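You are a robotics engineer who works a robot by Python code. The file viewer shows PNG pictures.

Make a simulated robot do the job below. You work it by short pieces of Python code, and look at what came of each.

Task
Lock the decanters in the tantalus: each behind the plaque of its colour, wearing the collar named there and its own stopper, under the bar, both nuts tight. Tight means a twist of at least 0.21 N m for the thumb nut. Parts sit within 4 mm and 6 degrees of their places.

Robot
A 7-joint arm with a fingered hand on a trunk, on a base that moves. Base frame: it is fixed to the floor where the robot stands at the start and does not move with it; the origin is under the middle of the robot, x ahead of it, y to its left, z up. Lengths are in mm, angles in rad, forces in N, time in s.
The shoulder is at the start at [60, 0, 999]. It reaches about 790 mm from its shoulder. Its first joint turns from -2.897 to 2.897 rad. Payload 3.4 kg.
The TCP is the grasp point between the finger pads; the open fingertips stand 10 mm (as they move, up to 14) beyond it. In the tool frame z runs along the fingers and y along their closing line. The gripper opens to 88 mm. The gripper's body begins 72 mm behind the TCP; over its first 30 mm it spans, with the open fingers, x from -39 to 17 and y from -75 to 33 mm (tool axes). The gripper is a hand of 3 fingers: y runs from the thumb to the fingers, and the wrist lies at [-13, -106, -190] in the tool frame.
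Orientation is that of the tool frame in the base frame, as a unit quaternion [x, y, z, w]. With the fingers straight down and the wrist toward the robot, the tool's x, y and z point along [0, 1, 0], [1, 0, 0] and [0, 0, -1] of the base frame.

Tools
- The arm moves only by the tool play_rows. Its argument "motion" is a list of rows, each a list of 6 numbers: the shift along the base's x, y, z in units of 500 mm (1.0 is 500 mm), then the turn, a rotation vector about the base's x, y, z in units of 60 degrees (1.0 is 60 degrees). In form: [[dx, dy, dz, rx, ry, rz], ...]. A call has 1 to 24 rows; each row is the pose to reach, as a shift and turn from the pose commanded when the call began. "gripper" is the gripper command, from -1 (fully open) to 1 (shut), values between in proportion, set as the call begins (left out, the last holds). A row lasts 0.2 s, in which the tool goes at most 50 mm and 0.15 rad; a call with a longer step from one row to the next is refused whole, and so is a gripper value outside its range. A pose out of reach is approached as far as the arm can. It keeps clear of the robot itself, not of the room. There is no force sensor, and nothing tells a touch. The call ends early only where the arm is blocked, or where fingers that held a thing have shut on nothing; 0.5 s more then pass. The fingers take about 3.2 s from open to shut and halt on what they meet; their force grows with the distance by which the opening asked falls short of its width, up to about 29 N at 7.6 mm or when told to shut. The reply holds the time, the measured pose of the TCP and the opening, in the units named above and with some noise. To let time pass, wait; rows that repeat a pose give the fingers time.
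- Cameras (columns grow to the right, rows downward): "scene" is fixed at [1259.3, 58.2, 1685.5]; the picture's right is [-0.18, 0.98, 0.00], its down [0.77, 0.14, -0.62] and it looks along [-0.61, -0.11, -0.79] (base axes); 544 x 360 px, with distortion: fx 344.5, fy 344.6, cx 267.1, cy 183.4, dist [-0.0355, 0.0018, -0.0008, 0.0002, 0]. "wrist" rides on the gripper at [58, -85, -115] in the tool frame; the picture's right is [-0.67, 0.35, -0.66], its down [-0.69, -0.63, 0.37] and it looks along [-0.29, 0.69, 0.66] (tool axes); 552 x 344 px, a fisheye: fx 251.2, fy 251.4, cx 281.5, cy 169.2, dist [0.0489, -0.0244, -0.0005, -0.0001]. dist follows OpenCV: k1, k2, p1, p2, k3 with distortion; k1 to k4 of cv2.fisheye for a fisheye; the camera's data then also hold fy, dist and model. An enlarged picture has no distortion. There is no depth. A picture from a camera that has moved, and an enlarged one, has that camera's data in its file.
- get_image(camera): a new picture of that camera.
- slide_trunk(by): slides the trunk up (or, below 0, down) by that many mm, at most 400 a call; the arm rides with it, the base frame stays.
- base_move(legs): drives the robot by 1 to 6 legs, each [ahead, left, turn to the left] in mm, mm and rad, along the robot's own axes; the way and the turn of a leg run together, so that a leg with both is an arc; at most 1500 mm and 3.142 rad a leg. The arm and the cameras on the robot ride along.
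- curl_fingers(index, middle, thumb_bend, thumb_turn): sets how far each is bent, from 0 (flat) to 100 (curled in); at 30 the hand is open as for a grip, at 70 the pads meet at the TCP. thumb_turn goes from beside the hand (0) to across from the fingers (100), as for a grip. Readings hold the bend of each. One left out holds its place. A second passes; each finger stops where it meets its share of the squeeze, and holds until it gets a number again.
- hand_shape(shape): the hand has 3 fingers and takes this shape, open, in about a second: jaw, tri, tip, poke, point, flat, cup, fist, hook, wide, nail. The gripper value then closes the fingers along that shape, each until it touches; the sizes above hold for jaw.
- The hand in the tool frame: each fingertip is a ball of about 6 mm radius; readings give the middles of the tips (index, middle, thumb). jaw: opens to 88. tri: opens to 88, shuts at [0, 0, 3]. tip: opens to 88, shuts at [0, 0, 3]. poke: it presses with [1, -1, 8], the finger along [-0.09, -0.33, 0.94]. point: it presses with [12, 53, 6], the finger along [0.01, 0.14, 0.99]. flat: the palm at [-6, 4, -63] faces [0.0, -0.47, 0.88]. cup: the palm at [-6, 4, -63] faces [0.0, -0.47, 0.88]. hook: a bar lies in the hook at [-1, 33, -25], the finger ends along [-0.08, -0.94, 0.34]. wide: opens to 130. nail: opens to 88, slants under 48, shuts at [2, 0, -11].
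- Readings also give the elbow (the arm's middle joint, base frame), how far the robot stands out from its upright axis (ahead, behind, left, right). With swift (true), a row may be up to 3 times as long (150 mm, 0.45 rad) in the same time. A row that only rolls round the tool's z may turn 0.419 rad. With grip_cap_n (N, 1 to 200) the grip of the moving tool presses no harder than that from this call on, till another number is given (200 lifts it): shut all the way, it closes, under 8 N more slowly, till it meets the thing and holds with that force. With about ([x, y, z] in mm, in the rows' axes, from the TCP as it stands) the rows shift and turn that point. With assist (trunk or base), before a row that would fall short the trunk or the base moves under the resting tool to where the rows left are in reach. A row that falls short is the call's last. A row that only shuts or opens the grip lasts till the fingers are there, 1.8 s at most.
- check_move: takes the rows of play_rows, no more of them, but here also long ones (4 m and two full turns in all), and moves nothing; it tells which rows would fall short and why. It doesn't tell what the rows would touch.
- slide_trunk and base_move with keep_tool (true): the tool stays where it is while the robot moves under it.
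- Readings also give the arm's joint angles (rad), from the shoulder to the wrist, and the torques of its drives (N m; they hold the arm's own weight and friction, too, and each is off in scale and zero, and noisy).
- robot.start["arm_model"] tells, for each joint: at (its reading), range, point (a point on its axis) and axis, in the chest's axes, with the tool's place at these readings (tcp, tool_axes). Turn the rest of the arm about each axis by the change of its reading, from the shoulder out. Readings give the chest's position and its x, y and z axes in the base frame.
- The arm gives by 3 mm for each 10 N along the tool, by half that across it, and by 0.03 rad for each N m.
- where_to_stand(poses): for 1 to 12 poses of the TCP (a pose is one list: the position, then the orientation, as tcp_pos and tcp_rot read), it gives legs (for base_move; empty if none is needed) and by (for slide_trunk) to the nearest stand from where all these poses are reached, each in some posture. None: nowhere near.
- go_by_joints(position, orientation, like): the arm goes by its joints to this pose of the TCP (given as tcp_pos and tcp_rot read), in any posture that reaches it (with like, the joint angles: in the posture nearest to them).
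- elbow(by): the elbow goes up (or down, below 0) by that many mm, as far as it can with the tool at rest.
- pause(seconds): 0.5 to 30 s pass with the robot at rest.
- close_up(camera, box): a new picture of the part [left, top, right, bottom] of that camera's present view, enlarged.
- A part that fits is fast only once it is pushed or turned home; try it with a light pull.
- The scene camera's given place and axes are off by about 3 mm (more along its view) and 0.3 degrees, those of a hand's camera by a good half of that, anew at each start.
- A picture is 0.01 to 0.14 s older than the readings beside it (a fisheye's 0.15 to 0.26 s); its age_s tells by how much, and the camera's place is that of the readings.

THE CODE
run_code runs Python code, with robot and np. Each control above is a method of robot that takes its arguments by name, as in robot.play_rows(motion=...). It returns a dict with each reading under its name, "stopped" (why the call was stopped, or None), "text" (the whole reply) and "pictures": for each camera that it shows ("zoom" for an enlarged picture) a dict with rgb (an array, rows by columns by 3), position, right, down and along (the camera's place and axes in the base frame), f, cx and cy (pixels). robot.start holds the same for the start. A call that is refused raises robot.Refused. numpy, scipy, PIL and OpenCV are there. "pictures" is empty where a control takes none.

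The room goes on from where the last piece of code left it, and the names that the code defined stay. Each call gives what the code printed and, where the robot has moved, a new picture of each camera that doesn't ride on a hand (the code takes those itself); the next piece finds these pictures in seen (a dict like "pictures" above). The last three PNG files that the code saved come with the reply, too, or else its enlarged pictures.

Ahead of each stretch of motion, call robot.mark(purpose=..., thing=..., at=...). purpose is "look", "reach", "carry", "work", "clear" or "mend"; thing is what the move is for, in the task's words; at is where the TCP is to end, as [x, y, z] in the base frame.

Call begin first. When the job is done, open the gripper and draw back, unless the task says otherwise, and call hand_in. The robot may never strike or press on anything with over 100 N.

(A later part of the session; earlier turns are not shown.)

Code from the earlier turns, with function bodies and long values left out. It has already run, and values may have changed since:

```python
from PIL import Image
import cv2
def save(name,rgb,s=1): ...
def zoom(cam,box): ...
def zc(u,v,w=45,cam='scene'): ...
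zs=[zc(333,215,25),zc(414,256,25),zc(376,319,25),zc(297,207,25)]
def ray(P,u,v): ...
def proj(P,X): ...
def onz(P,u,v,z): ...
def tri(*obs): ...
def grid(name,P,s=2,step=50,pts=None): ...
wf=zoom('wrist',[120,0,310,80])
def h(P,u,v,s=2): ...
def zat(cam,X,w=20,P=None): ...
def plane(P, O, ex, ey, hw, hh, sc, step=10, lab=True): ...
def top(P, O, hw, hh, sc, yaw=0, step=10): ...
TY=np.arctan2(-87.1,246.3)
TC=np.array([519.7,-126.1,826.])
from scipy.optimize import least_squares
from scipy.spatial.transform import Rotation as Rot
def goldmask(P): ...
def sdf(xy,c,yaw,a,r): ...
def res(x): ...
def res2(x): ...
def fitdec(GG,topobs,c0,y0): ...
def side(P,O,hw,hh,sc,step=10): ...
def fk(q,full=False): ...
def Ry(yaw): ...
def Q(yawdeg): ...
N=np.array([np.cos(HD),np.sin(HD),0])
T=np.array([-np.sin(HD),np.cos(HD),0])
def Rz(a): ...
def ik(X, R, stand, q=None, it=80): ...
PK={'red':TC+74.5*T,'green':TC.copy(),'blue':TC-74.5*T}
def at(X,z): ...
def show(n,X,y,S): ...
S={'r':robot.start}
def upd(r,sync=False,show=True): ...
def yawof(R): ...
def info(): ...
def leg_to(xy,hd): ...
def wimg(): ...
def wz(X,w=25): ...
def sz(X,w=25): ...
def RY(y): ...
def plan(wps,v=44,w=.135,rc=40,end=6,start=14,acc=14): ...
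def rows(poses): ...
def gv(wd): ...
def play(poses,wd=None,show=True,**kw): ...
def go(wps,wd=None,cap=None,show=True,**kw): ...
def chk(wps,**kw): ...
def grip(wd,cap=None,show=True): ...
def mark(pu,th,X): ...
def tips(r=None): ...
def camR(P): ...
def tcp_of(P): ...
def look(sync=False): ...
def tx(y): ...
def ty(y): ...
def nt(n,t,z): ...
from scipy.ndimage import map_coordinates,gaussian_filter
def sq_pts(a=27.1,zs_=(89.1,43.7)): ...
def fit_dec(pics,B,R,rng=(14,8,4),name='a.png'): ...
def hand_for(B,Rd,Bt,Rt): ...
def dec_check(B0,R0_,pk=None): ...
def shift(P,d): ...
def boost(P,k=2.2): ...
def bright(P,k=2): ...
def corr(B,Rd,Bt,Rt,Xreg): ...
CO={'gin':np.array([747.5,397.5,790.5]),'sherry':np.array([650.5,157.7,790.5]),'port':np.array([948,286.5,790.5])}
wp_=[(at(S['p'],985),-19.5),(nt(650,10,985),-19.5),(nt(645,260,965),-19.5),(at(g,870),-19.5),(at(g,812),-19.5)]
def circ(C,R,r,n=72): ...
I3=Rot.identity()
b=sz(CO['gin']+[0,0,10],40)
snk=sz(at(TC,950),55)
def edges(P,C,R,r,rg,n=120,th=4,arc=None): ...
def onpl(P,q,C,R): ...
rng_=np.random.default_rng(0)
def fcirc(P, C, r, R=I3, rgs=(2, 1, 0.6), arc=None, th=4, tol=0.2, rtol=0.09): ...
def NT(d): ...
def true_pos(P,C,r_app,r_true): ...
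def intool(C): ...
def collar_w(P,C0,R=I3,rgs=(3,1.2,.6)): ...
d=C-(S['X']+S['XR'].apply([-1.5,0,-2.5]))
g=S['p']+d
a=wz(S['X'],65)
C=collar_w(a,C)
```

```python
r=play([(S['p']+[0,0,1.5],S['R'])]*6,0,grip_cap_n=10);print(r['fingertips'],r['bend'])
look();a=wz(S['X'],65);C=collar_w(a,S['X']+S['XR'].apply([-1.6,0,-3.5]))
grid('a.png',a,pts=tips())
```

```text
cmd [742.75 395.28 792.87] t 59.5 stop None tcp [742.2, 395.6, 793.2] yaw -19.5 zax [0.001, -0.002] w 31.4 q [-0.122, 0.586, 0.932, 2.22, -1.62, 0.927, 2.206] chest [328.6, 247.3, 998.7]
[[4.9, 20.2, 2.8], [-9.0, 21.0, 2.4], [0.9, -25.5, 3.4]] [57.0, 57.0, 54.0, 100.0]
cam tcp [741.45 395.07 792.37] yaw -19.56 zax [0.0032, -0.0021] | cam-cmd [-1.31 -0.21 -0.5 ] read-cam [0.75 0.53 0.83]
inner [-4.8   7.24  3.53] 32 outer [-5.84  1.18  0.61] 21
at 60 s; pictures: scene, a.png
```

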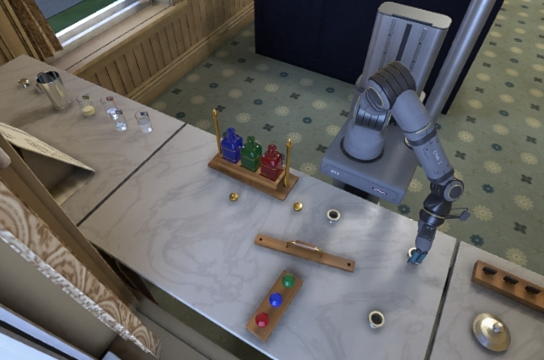

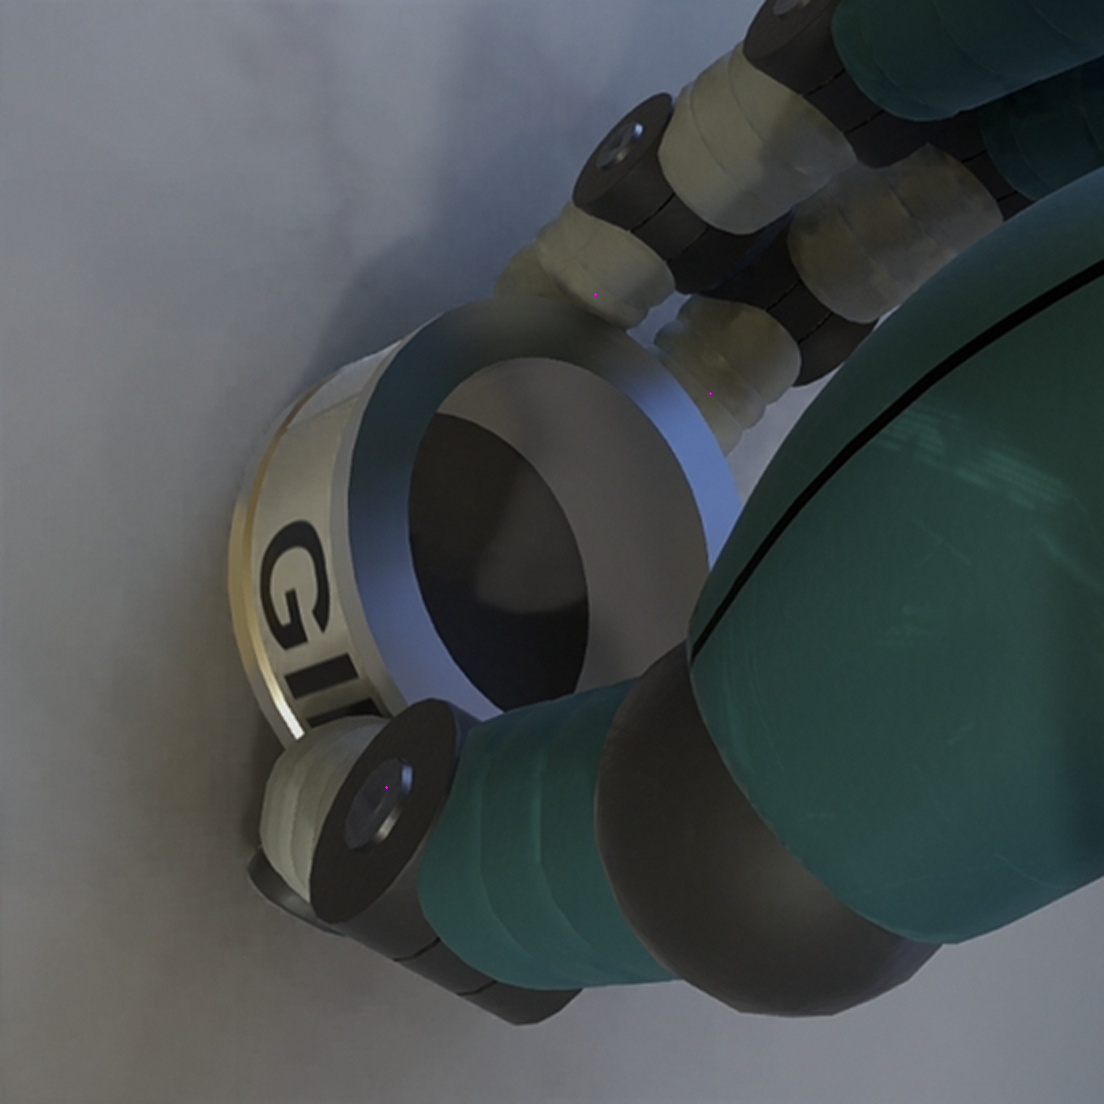

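```python
NK={k:at(v,939.5) for k,v in PK.items()}
save('c.png',np.hstack([top(snk,NK[k],20,20,9,TY,5) for k in ('red','green','blue')]))
C=collar_w(a,S['X']+S['XR'].apply([-.5,-2.8,-3.5]))
mark('carry','GIN collar',at(NK['blue'],922))
g=NK['blue']+1.5*N+.5*T
wp_=[(at(S['p'],870),None),(nt(645,260,975),-19.5),(nt(635,10,985),-19.5),(at(g,983),-19.5),(at(g,963),-19.5)]
go(wp_,rc=[35,100,60,15],start=6,acc=11)
print(S['r']['fingertips'])
look();a=wz(S['X']-[0,0,10],65);b=sz(NK['blue']+[0,0,10],25)
grid('a.png',a,pts=[NK['blue']]);grid('b.png',b,pts=[NK['blue']])
```

```text
inner [ 0.23 -3.49 -2.93] 87 outer [ 0.14 -3.36 -2.75] 55
cmd [ 496.35 -196.34  963.  ] t 65.1 stop None tcp [494.2, -200.3, 963.5] yaw -19.5 zax [0.003, -0.0] w 30.3 q [0.403, 0.422, -0.991, 1.702, 1.061, 1.246, -1.724] chest [326.7, 246.1, 999.8]
[[5.4, 19.1, 3.4], [-9.6, 20.2, 3.2], [0.5, -24.2, 2.3]]
cam tcp [ 494.6  -199.91  962.44] yaw -19.49 zax [0.001, -0.0009] | cam-cmd [-1.75 -3.58 -0.56] read-cam [-0.4  -0.39  1.06]
at 65 s; pictures: scene, c.png, a.png, b.png
```

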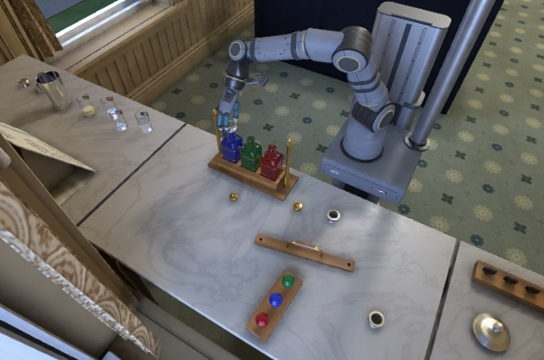

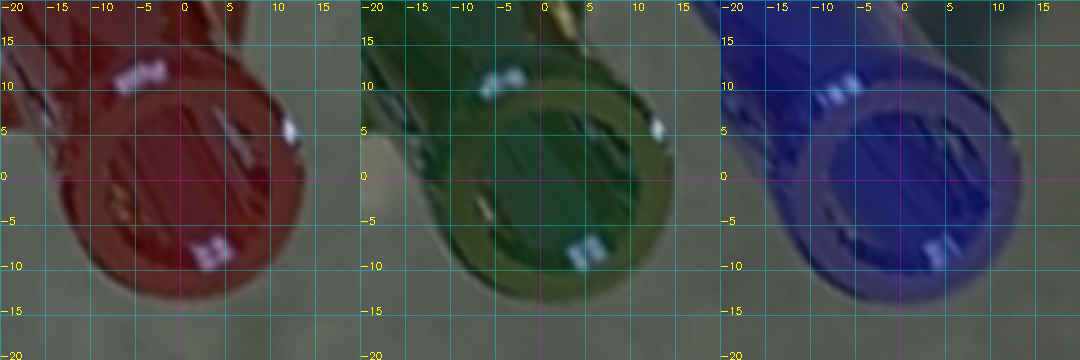

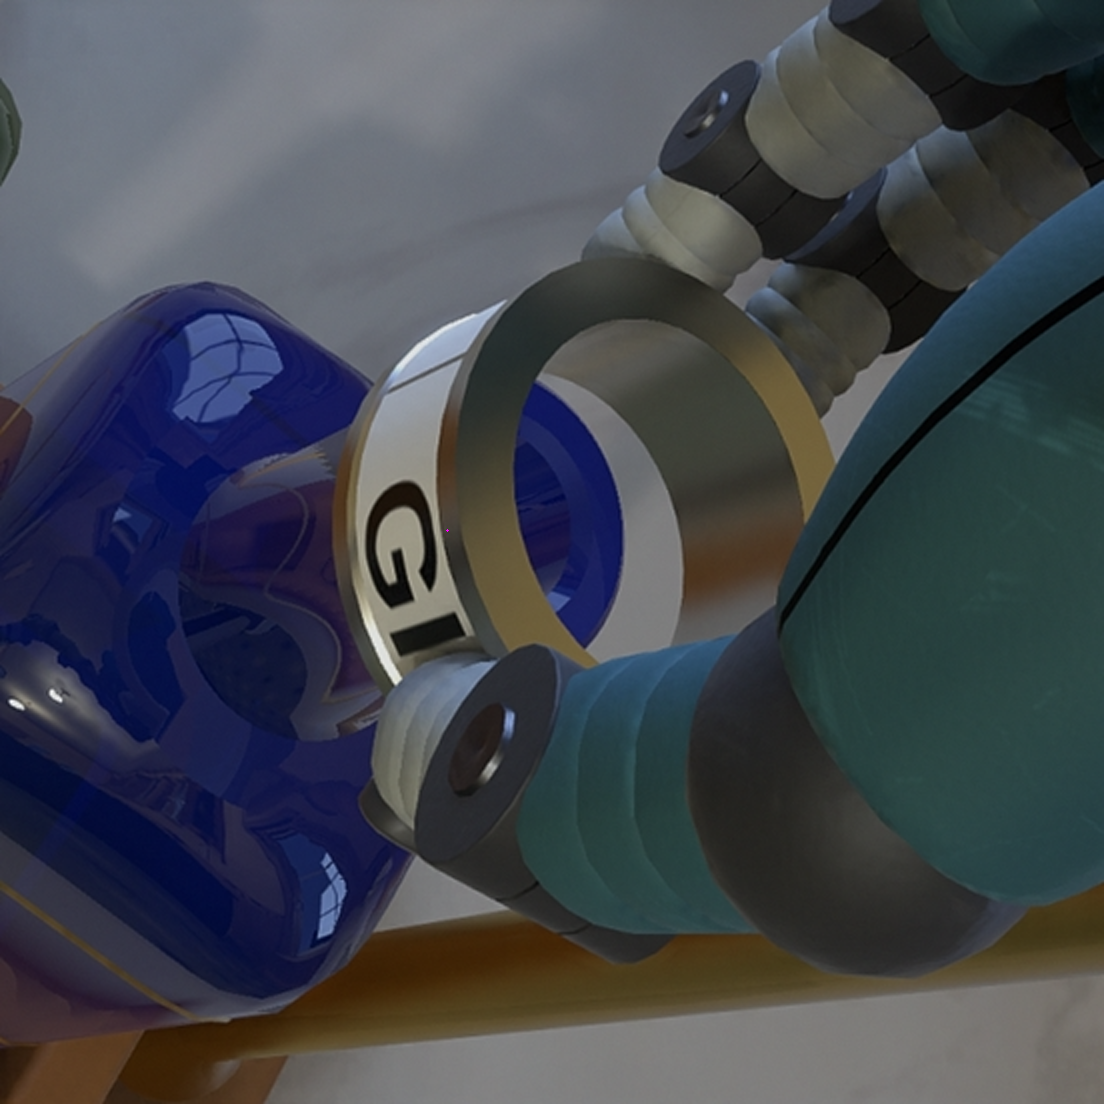

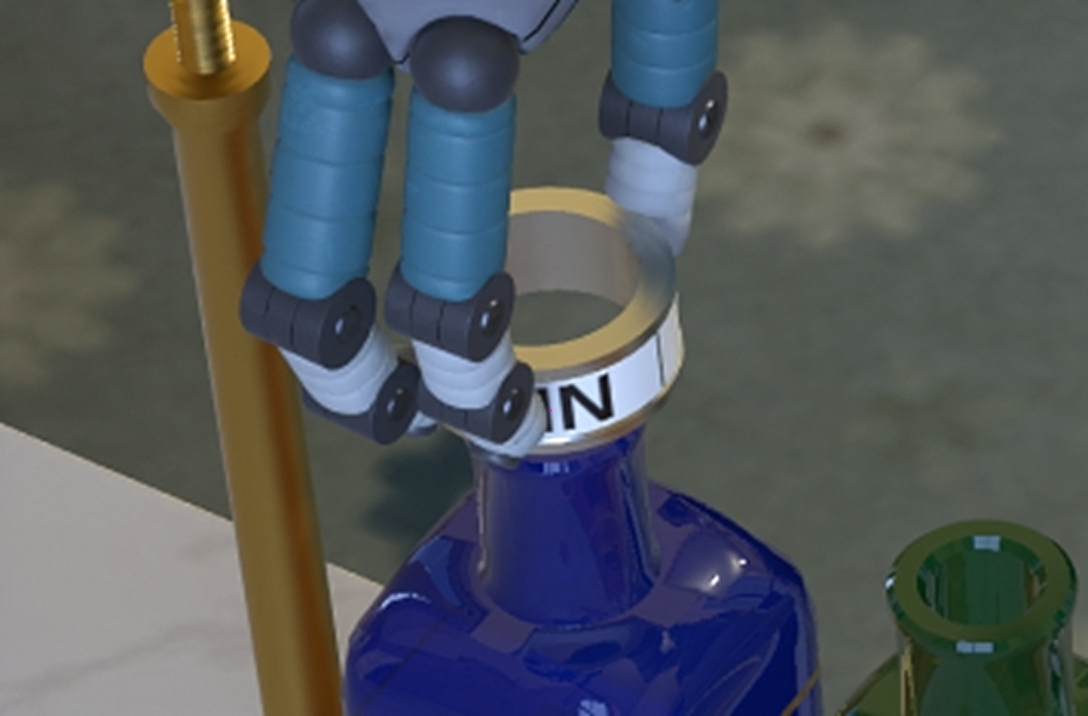

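```python
def fit_rings(P,C,R,rings,rgs=(1.5,.8,.5),tilt=True,th=3,depth=True):
    C=np.array(C,float)
    for rg in rgs:
        E=[edges(P,C+R.apply([0,0,dz]),R,r,rg,arc=arc,th=th) for r,dz,arc in rings]
        def mk(x): return C+x[:3]*[1,1,depth],Rot.from_rotvec(np.r_[x[3:]*tilt/20,0])*R
        def rr(x):
            Cn,Rn=mk(x);o=[]
            for (r,dz,arc),q in zip(rings,E):
                c=Cn+Rn.apply([0,0,dz]);o.append(np.linalg.norm(onpl(P,q,c,Rn)-c,axis=1)-r)
            return np.concatenate(o+[x*1e-3])
        s=least_squares(rr,np.zeros(5),loss='cauchy',f_scale=max(rg/6,.1));C,R=mk(s.x)
    z=R.apply([0,0,1.])
    print('  fit',C,'tilt n,t',np.degrees([z@N,z@T]),'inl',int((np.abs(s.fun)<.2).sum()),'/',len(s.fun))
    return C,R
def draw(name,P,items,s=2):
    im=np.ascontiguousarray(cv2.resize(np.asarray(P['rgb']).astype(np.uint8),None,fx=s,fy=s,interpolation=cv2.INTER_CUBIC))
    for C,R,rings,col in items:
        for r,dz,*_ in rings:
            for q in proj(P,circ(C+R.apply([0,0,dz]),R,r,90)[0]):
                cv2.circle(im,(int(round(((q[0]+.5)*s-.5)*8)),int(round(((q[1]+.5)*s-.5)*8))),8,col,-1,cv2.LINE_AA,3)
    Image.fromarray(im).save(name)
COLW=[(14.47,0,None),(19.53,0,None),(14.47,-15.5,[(-95,20)])]
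COLS=[(14.47,0,[(30,230)]),(19.53,0,[(30,230)]),(14.47,-15.5,[(175,240)])]
Cw,Rw=fit_rings(a,S['X']+S['XR'].apply([0,-3.4,-2.9]),I3,COLW);print('collar in tool',intool(Cw))
NKS={}
for k in NK:
    c1=fcirc(snk,NK[k]-N-.7*T,9.3,rgs=(1.5,1,.8),th=1.5,tol=.3);c2=fcirc(snk,NK[k]-N-.7*T,12.6,rgs=(1.5,1,.8),th=1.5,tol=.3)
    print(k,NT(c1[0]-NK[k]),c1[1:],NT(c2[0]-NK[k]),c2[1:]);NKS[k]=c1[0]
Cs,Rs_=fit_rings(b,onz(*h(b,545,279),Cw[2]),Rw,COLS,tilt=False,depth=False)
save('c.png',np.hstack([top(bright(a),at(NK['blue'],z),25,25,10,TY,5) for z in (940,908)]))
draw('a.png',a,[(Cw,Rw,COLW,(0,255,0))]);draw('b.png',b,[(Cs,Rs_,COLS,(0,255,0)),(NKS['blue'],I3,[(13.4,-1.5),(13.3,-32)],(255,255,0))])
```

```text
fit [ 492.93 -200.55  964.16] tilt n,t [-0.28 -0.31] inl 188 / 202
collar in tool [-1.15 -1.36 -1.72]
red [-0.81 -0.86  0.  ] (9.22177849423353, 82) [ 0.03 -0.3   0.  ] (13.496764911818355, 89)
green [-1.15 -1.98  0.  ] (9.150738155473727, 102) [-0.14 -1.23  0.  ] (13.630014149383763, 84)
blue [-1.31 -0.77  0.  ] (9.149680129245896, 96) [-0.48  0.05  0.  ] (13.53275045680155, 93)
  fit [ 493.53 -196.25  964.16] tilt n,t [-0.28 -0.31] inl 107 / 143
at 65 s; pictures: c.png, a.png, b.png
```

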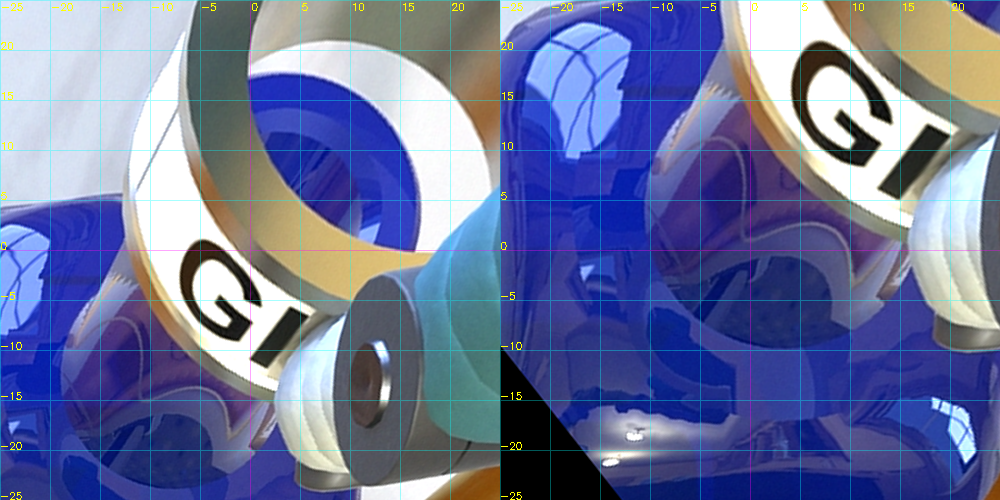

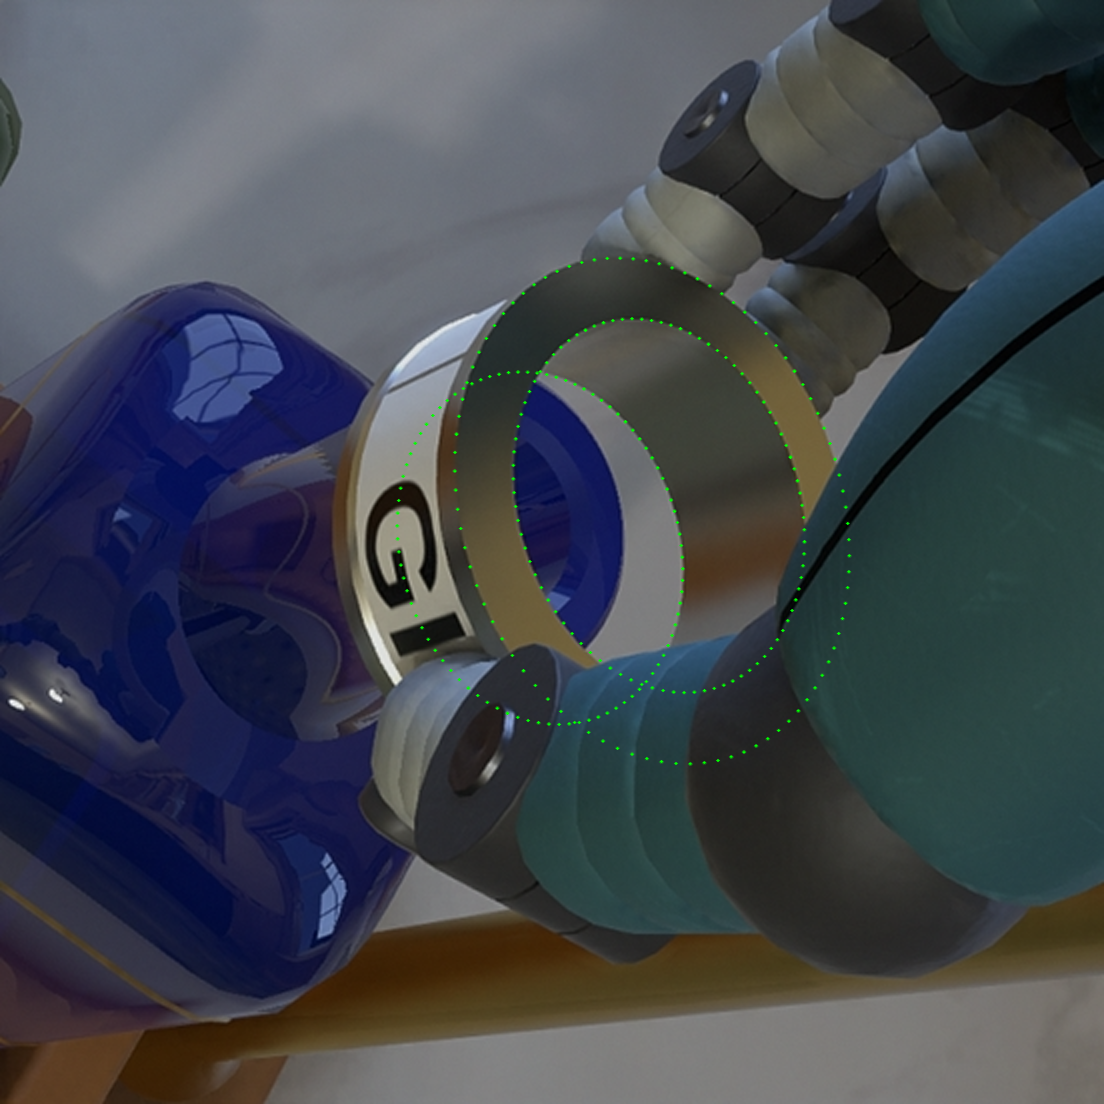

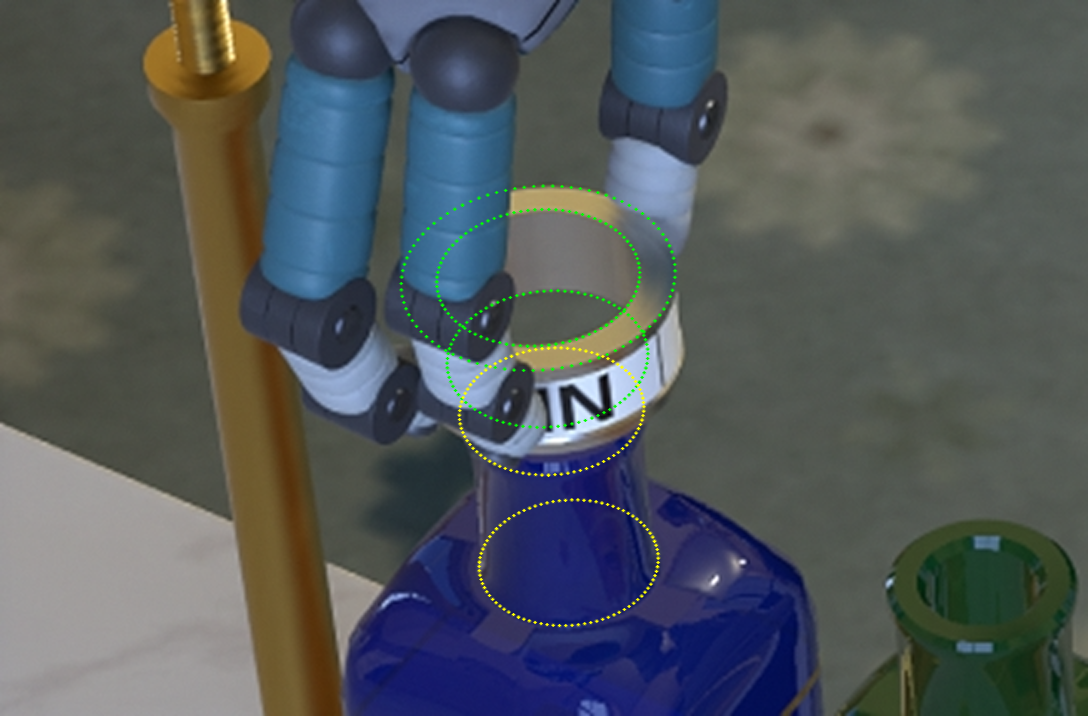

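```python
NECKW=[(13.5,-1.2,[(-95,10)]),(9.2,0,[(-95,10)]),(13.3,-32,[(90,215)])]
def rel(Pw,Cw,Nw,Ps,Cs,Ns):
    dw=Nw-Pw['position'];dw=dw/dw[2];ds=Cs-Ps['position'];ds=ds/ds[2]
    # Cw-(Nw+l*dw)=Cs+m*ds-Ns
    rhs=(Cw-Nw)-(Cs-Ns);(l,m),*_=np.linalg.lstsq(np.c_[dw,ds],rhs,rcond=None)
    d1=Cw-Nw-l*dw;d2=Cs+m*ds-Ns
    print('offset n,t,z: wrist',NT(d1),'scene',NT(d2),'l,m',round(l,1),round(m,1))
    return (d1+d2)/2
N0=at(NK['blue'],940)-3.7*T+4.5*N;N0=a['position']+(N0-a['position'])*(1-6/137)
Nw,_=fit_rings(bright(a),N0,I3,NECKW,tilt=False,rgs=(1,.7,.5),th=2)
print('wrist only',NT(Cw-Nw))
d=rel(a,Cw,Nw,b,Cs,NKS['blue'])
draw('a.png',bright(a,1.5),[(Nw,I3,NECKW,(255,255,0))])
```

```text
fit [ 495.28 -197.89  945.54] tilt n,t [0. 0.] inl 115 / 116
wrist only [-1.33 -3.29 18.61]
offset n,t,z: wrist [-2.99 -2.2  21.18] scene [-3.01 -2.04 21.1 ] l,m -2.6 -3.6
at 65 s; pictures: a.png
```

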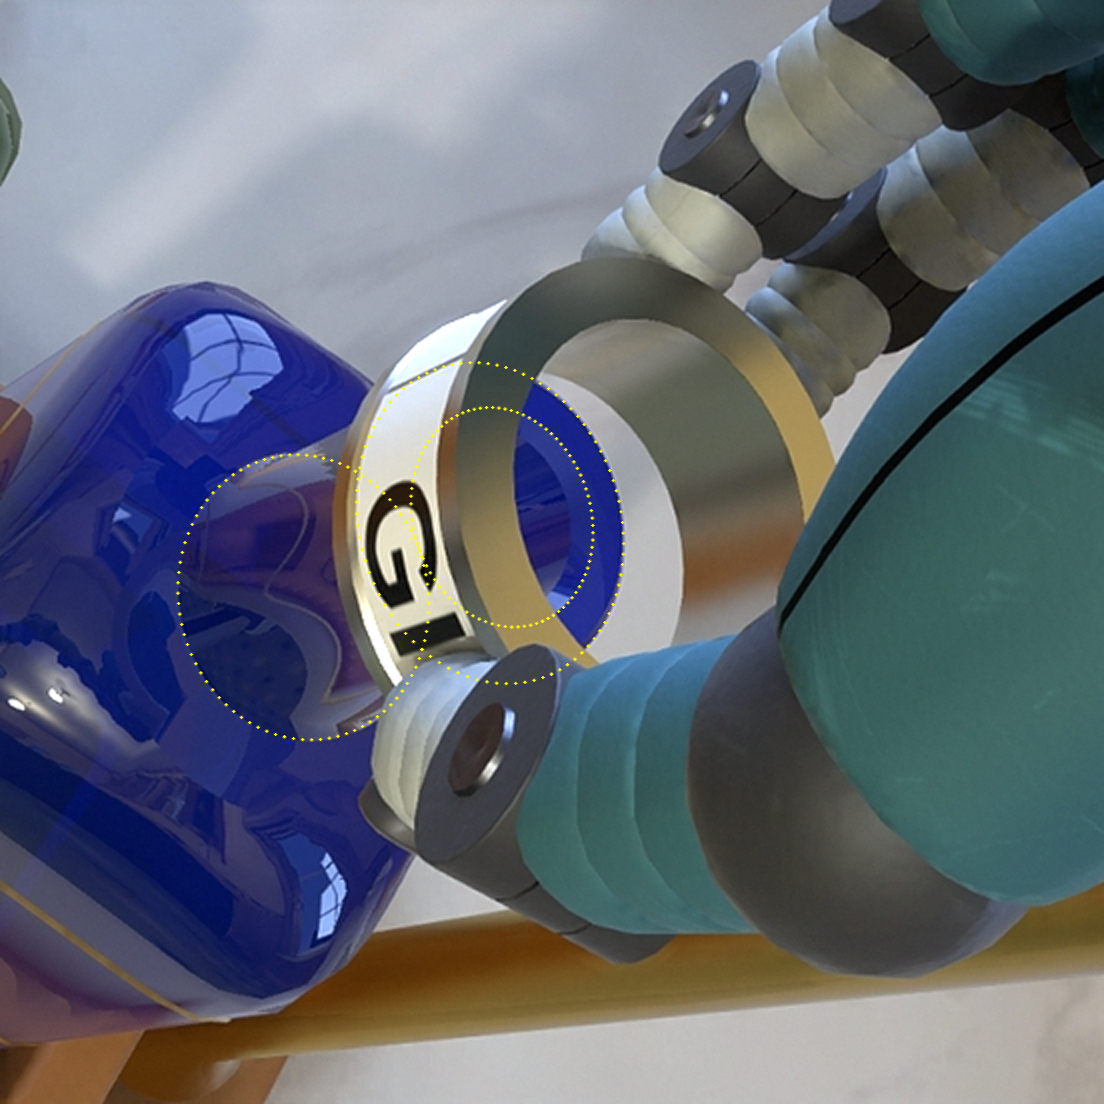

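```python
def collar_check(k,Ct,dguess,show=True):
    look();a=wz(S['X']-[0,0,10],65);b=sz(NK[k]+[0,0,10],25)
    Cw,Rw=fit_rings(a,S['X']+S['XR'].apply(Ct),I3,COLW,rgs=(2.2,1.2,.6,.5));print('collar in tool',intool(Cw))
    Cs,_=fit_rings(b,NKS[k]+dguess,Rw,COLS,tilt=False,depth=False,rgs=(2.2,1.5,.8,.5))
    N0=Cw-(Cs-NKS[k]);N0=a['position']+(N0-a['position'])*.981
    Nw,_=fit_rings(bright(a),N0,I3,NECKW,tilt=False,rgs=(1.8,1,.7,.5),th=2)
    print('wrist only',NT(Cw-(a['position']+(Nw-a['position'])/.981)))
    d=rel(a,Cw,Nw,b,Cs,NKS[k])
    draw('a.png',bright(a,1.4),[(Cw,Rw,COLW,(0,255,0)),(Nw,I3,NECKW,(255,255,0))],1.5);draw('b.png',b,[(Cs,Rw,COLS,(0,255,0)),(NKS[k],I3,[(13.3,-32)],(255,255,0))],1.5)
    S['ab']=(a,b)
    return d,intool(Cw),Rw
Ct=intool(Cw)
g=S['p']-at(d,2.5)
play([(S['p']-at(d*.7,1),S['R']),(g,S['R'])])
d,Ct,Rw=collar_check('blue',Ct,np.array([0,0,18.6]))
```

```text
cmd [ 499.89 -195.34  960.5 ] t 65.8 stop None tcp [498.3, -197.1, 959.7] yaw -19.5 zax [0.002, 0.001] w 30.3 q [0.389, 0.415, -0.988, 1.719, 1.059, 1.229, -1.723] chest [326.7, 246.1, 999.8]
cam tcp [ 497.86 -196.33  959.98] yaw -19.52 zax [0.0019, -0.0007] | cam-cmd [-2.03 -0.99 -0.52] read-cam [ 0.44 -0.77 -0.28]
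  fit [ 496.25 -197.02  961.59] tilt n,t [-0.31 -0.31] inl 192 / 210
collar in tool [-1.19 -1.28 -1.62]
  fit [ 493.99 -195.01  958.1 ] tilt n,t [-0.31 -0.31] inl 109 / 142
  fit [ 495.22 -196.5   944.93] tilt n,t [0. 0.] inl 108 / 115
wrist only [-0.46  1.   19.18]
offset n,t,z: wrist [-0.09  0.74 18.6 ] scene [-0.19  1.46 18.21] l,m -1.9 -0.4
at 66 s; pictures: scene, a.png, b.png
```

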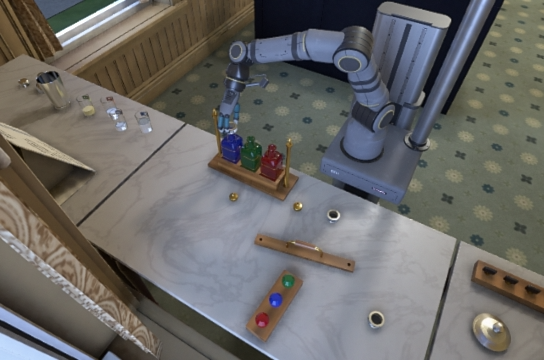

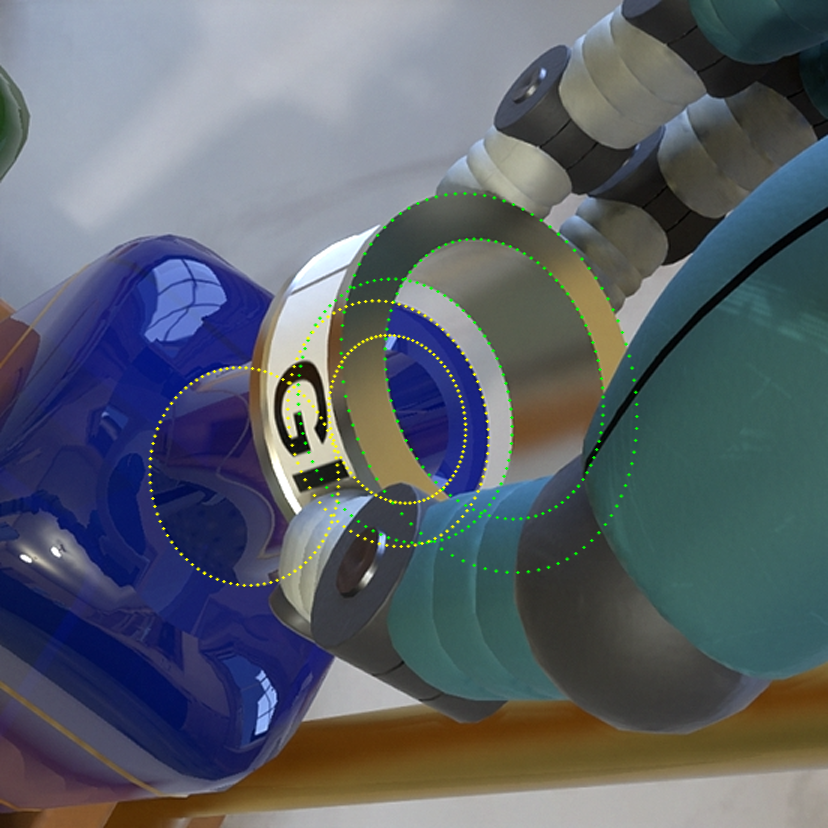

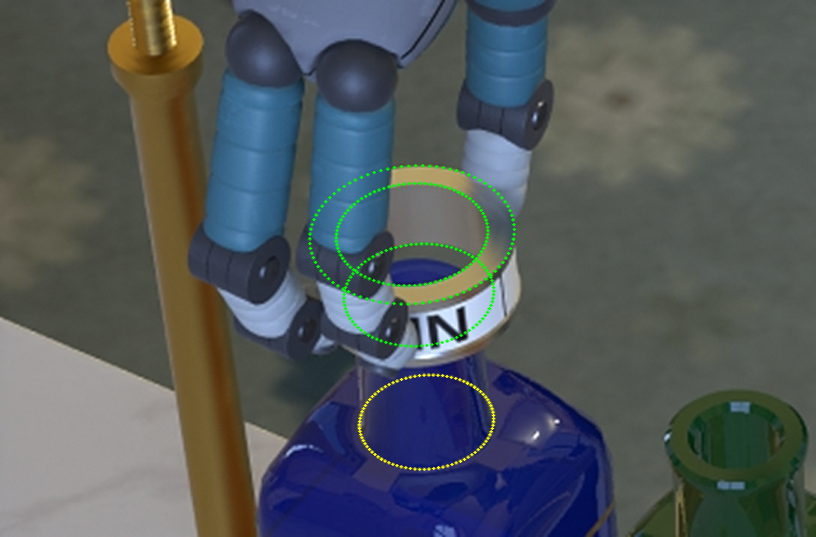

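```python
print(S['r']['joint torques'])
g=S['p']-at(d*.85,0)
play([(g-[0,0,z],S['R']) for z in (1,3,6,9,12)])
print(S['r']['joint torques'],S['r']['fingertips'])
look();a=wz(S['X']-[0,0,10],65);b=sz(NK['blue'],25)
Cw,Rw=fit_rings(a,S['X']+S['XR'].apply(Ct),I3,COLW[:2]);print(intool(Cw))
def both(a,b,name='a.png',s=1.4): save(name,np.hstack([np.pad(x['rgb'],((0,552-x['rgb'].shape[0]),(0,0),(0,0))) for x in (a,b)]),s)
both(a,b)
```

```text
[-0.61, -5.69, -1.84, -3.06, 0.47, 0.09, -0.01]
cmd [ 499.69 -196.26  948.5 ] t 67.2 stop None tcp [499.0, -197.3, 949.4] yaw -19.5 zax [0.003, -0.0] w 30.3 q [0.379, 0.445, -1.005, 1.737, 1.098, 1.223, -1.758] chest [327.1, 245.1, 998.2]
[-0.45, -5.37, -2.09, -3.0, 0.46, 0.11, 0.0] [[5.4, 19.1, 3.4], [-9.6, 20.2, 3.2], [0.5, -24.2, 2.3]]
cam tcp [ 498.86 -196.83  947.76] yaw -19.50 zax [0.0035, -0.0018] | cam-cmd [-0.82 -0.57 -0.74] read-cam [ 0.14 -0.47  1.64]
  fit [ 496.91 -197.14  949.91] tilt n,t [-0.24 -0.72] inl 148 / 169
[-0.95 -1.73 -2.16]
at 67 s; pictures: scene, a.png
```

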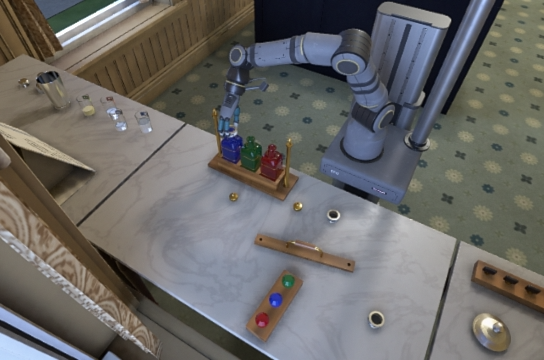

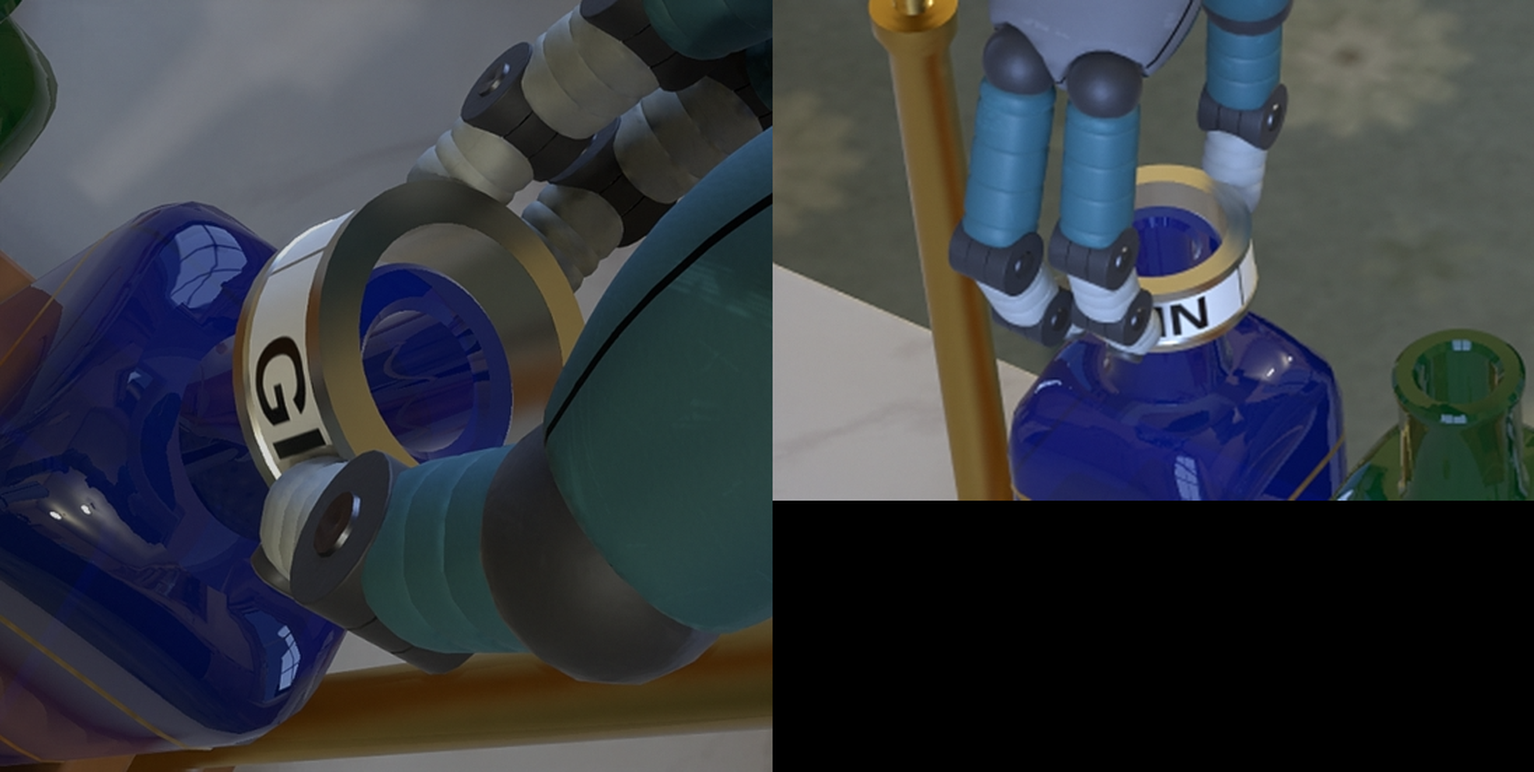

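```python
g=S['p'].copy()
play([(g-[0,0,z],S['R']) for z in (4,10,16,20,22.5)])
print(S['r']['joint torques'])
mark('clear','GIN collar',at(S['p'],980))
grip(60)
look();a=wz(S['X']-[0,0,5],75);b=sz(NK['blue']-[0,0,15],25);both(a,b)
for y in (-100,-80,30,50,60):
    print(y,end=' ');chk([(at(S['p'],985),-19.5),(nt(650,10,985),-19.5),(nt(650,280,950),y*.6),(at(CO['sherry'],870),y),(at(CO['sherry'],786),y)],rc=[28,60,80,35])
```

```text
cmd [ 499.69 -196.26  926.  ] t 68.6 stop None tcp [500.0, -198.1, 927.2] yaw -19.5 zax [0.003, -0.0] w 29.2 q [0.4, 0.476, -0.972, 1.768, 1.14, 1.19, -1.808] chest [327.0, 245.1, 998.2]
[-0.76, -5.38, -1.66, -2.91, 0.41, 0.3, 0.05]
cmd [ 499.69 -196.26  926.  ] t 70.0 stop None tcp [499.9, -197.7, 927.0] yaw -19.5 zax [0.003, -0.0] w 62.2 q [0.401, 0.476, -0.972, 1.77, 1.14, 1.19, -1.81] chest [327.1, 245.2, 998.2]
[[4.9, 36.9, 3.7], [-9.3, 34.8, 3.4], [-0.8, -37.5, 2.9]] [43.0, 43.0, 41.0, 99.0]
cam tcp [ 500.01 -197.06  925.27] yaw -19.58 zax [0.0023, -0.0004] | cam-cmd [ 0.32 -0.8  -0.73] read-cam [-0.11 -0.64  1.73]
-100 19 rows: every row is in reach
fingertips at the last pose, as now bent (base frame): [[649.0, 121.0, 782.0], [636.0, 124.0, 783.0], [657.0, 194.0, 783.0]]
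-80 18 rows: every row is in reach
fingertips at the last pose, as now bent (base frame): [[662.0, 123.0, 782.0], [648.0, 121.0, 783.0], [644.0, 194.0, 783.0]]
30 18 rows: would fall short: row 15, 16, 17, 18 (row 15: joint 4 at its end (1 is at the shoulder); short by 10.0 mm and 0.0 rad; the last pose is in reach with the trunk moved by 50.0 mm; with assist the robot looks for a place from which the rows are in reach)
fingertips at the last pose, as now bent (base frame): [[679.0, 180.0, 782.0], [685.0, 167.0, 783.0], [619.0, 139.0, 783.0]]
50 18 rows: every row is in reach
fingertips at the last pose, as now bent (base frame): [[670.0, 188.0, 782.0], [680.0, 178.0, 783.0], [627.0, 129.0, 783.0]]
60 19 rows: every row is in reach
fingertips at the last pose, as now bent (base frame): [[664.0, 191.0, 782.0], [676.0, 183.0, 783.0], [632.0, 125.0, 783.0]]
at 70 s; pictures: scene, a.png
```

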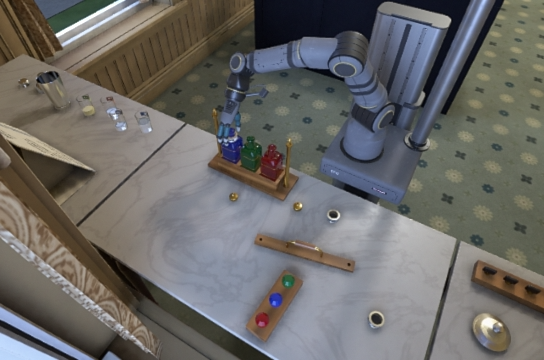

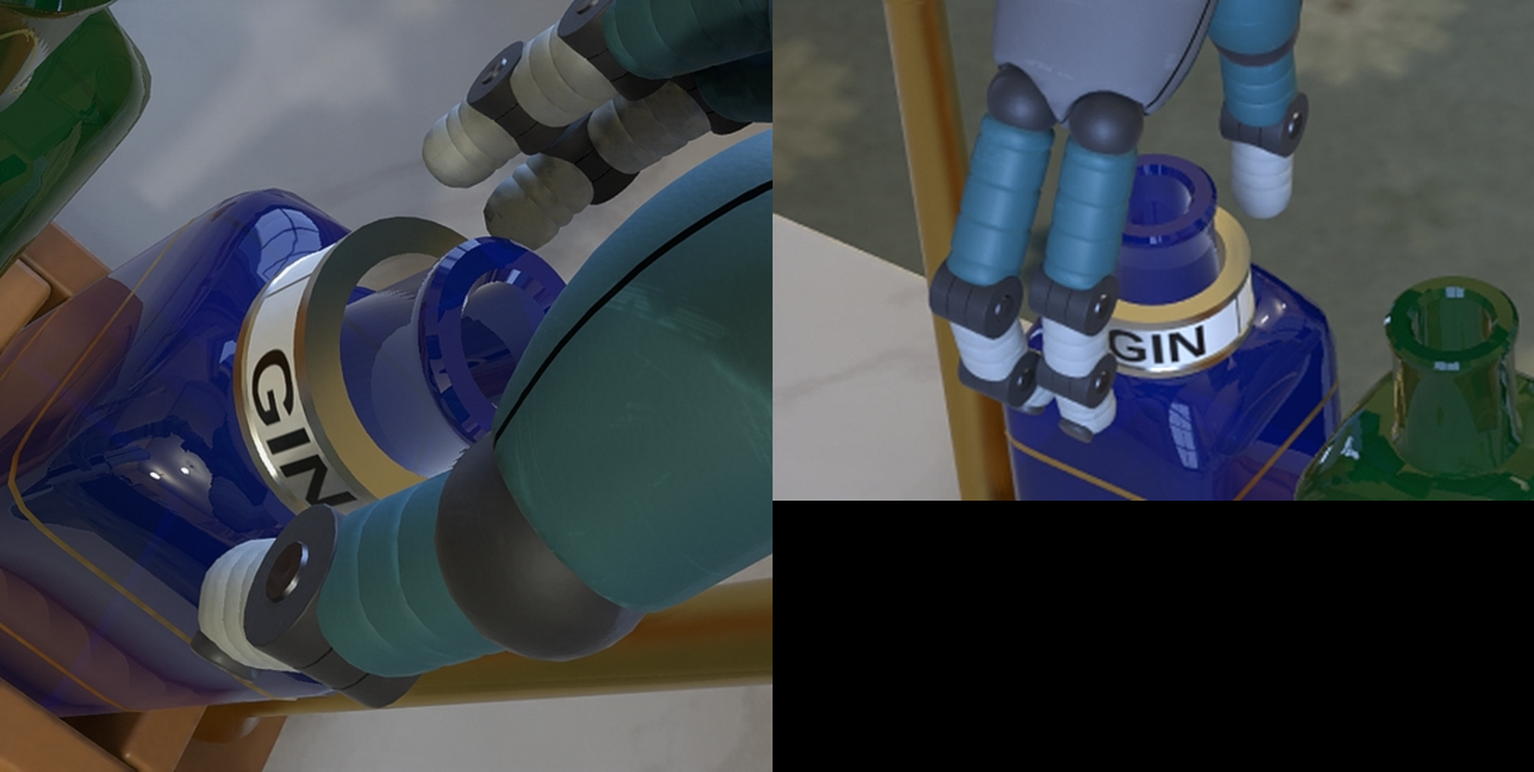

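```python
CO['sherry']=np.array([651.3,157.,790.5]);CO['port']=np.array([948.5,285.5,790.5])
mark('reach','SHERRY collar',at(CO['sherry'],790))
g=CO['sherry']+1*tx(-82)
wp_=[(at(S['p'],985),-19.5),(nt(645,10,985),-22),(nt(640,290,955),-62),(at(g,870),-82),(at(g,815),-82)]
chk(wp_,rc=[28,60,80,35])
go(wp_,rc=[28,60,80,35])
look();a=wz(CO['sherry'],60);b=sz(CO['sherry']+[0,0,10],40);both(a,b)
save('c.png',top(a,CO['sherry'],35,35,9,TY,5))
```

```text
17 rows: every row is in reach
fingertips at the last pose, as now bent (base frame): [[662.0, 122.0, 811.0], [648.0, 121.0, 812.0], [647.0, 193.0, 812.0]]
cmd [652.29 157.14 815.  ] t 74.1 stop None tcp [652.2, 158.1, 815.5] yaw -82.1 zax [0.0, -0.002] w 62.5 q [-0.225, 0.089, 0.264, 2.527, -1.0, 0.829, 2.388] chest [327.1, 247.0, 1000.4]
cam tcp [650.53 158.89 814.93] yaw -82.09 zax [0.0007, -0.0017] | cam-cmd [-1.76  1.75 -0.07] read-cam [ 1.67 -0.79  0.57]
at 74 s; pictures: scene, a.png, c.png
```

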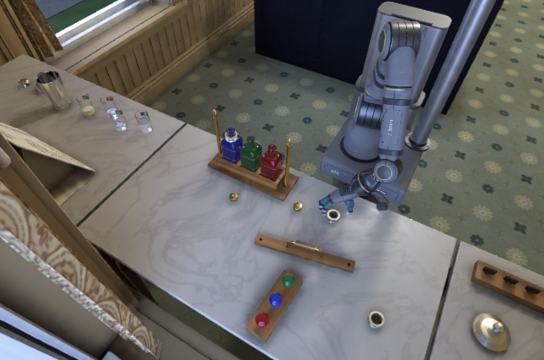

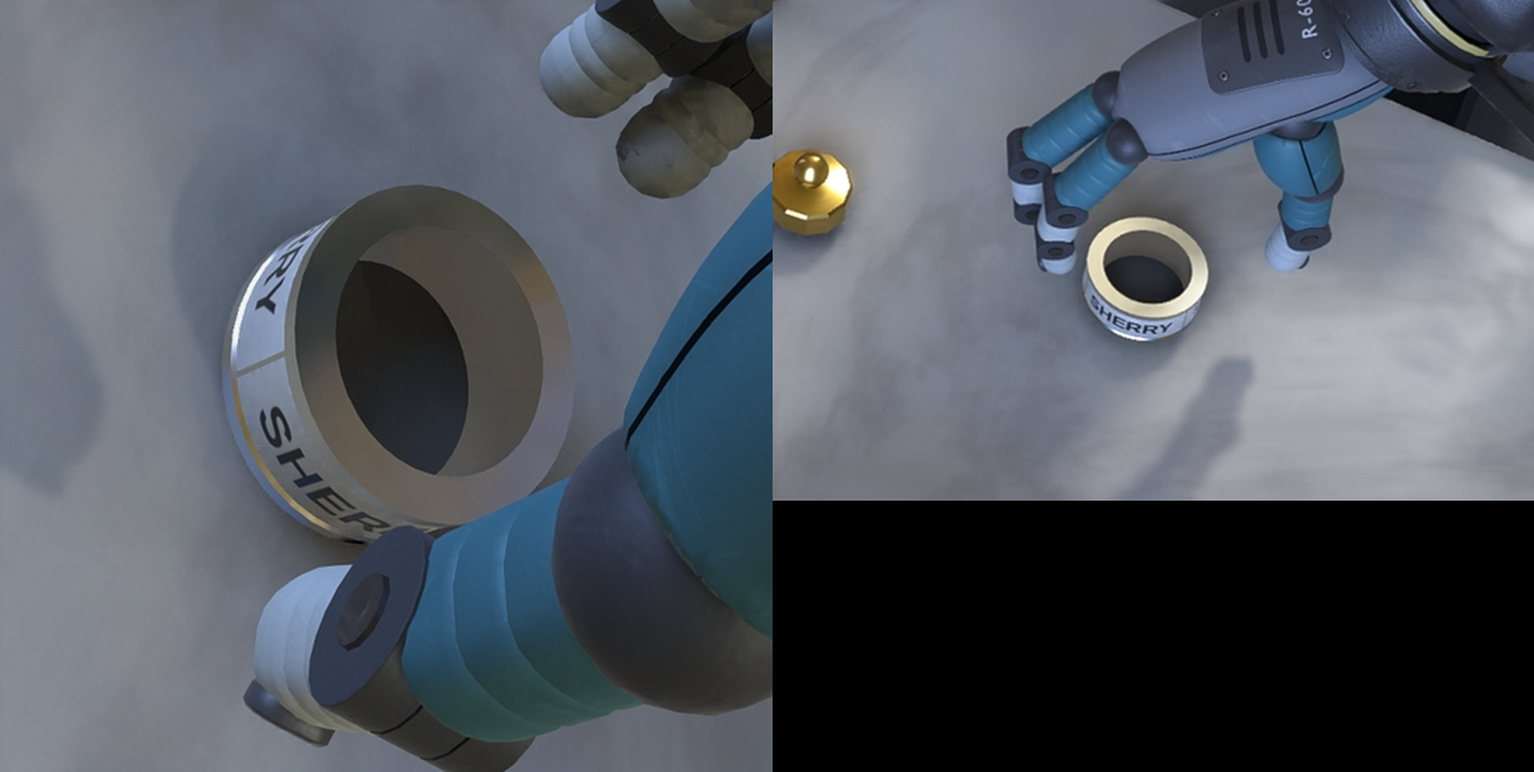

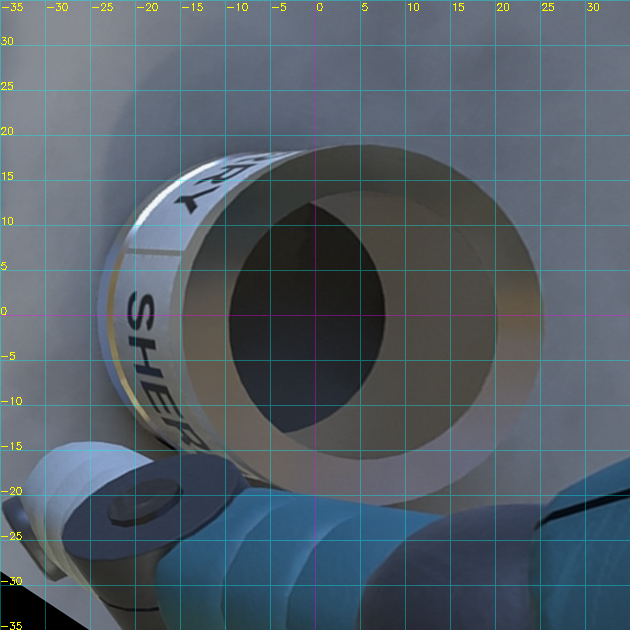

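```python
C=collar_w(a,CO['sherry']-1.1*N-5.3*T,rgs=(1.5,1,.6))
def pick_at(C,Ct,cap=10):
    d=C-(S['X']+S['XR'].apply(Ct));print('d',d);assert np.linalg.norm(d[:2])<9
    g=S['p']+d
    go([(at(g,g[2]+min(11,-d[2]*.55)),None),(g,None)],v=10,rc=4,start=5,acc=4,end=3,show=False)
    return grip(0,cap)
pick_at(C,[-1.3,-1,-1.8])
look();a=wz(S['X'],65);b=sz(CO['sherry']+[0,0,10],30);both(a,b)
Cw,Rw=fit_rings(a,S['X']+S['XR'].apply([-1,-1.5,-2]),I3,COLW,rgs=(2.2,1.2,.6,.5));print(intool(Cw))
```

```text
inner [-1.15  3.38 20.18] 103 outer [-1.29  3.59 20.53] 97
d [  0.72  -4.47 -22.15]
cmd [653.01 152.67 792.85] t 77.5 stop None tcp [652.8, 154.3, 793.2] yaw -82.1 zax [0.0, -0.002] w 28.8 q [-0.229, 0.185, 0.243, 2.52, -1.105, 0.794, 2.498] chest [327.2, 246.9, 1000.4]
[[5.2, 16.3, 4.5], [-8.1, 18.2, 2.9], [-0.4, -27.0, 3.2]] [60.0, 59.0, 53.0, 100.0]
cam tcp [652.99 154.59 793.22] yaw -82.12 zax [-0.0001, -0.0002] | cam-cmd [-0.02  1.92  0.37] read-cam [-0.19 -0.29 -0.02]
  fit [653.4  156.74 796.68] tilt n,t [-0.05  4.61] inl 50 / 102
[ 0.7  -2.07 -3.46]
at 77 s; pictures: scene, a.png
```

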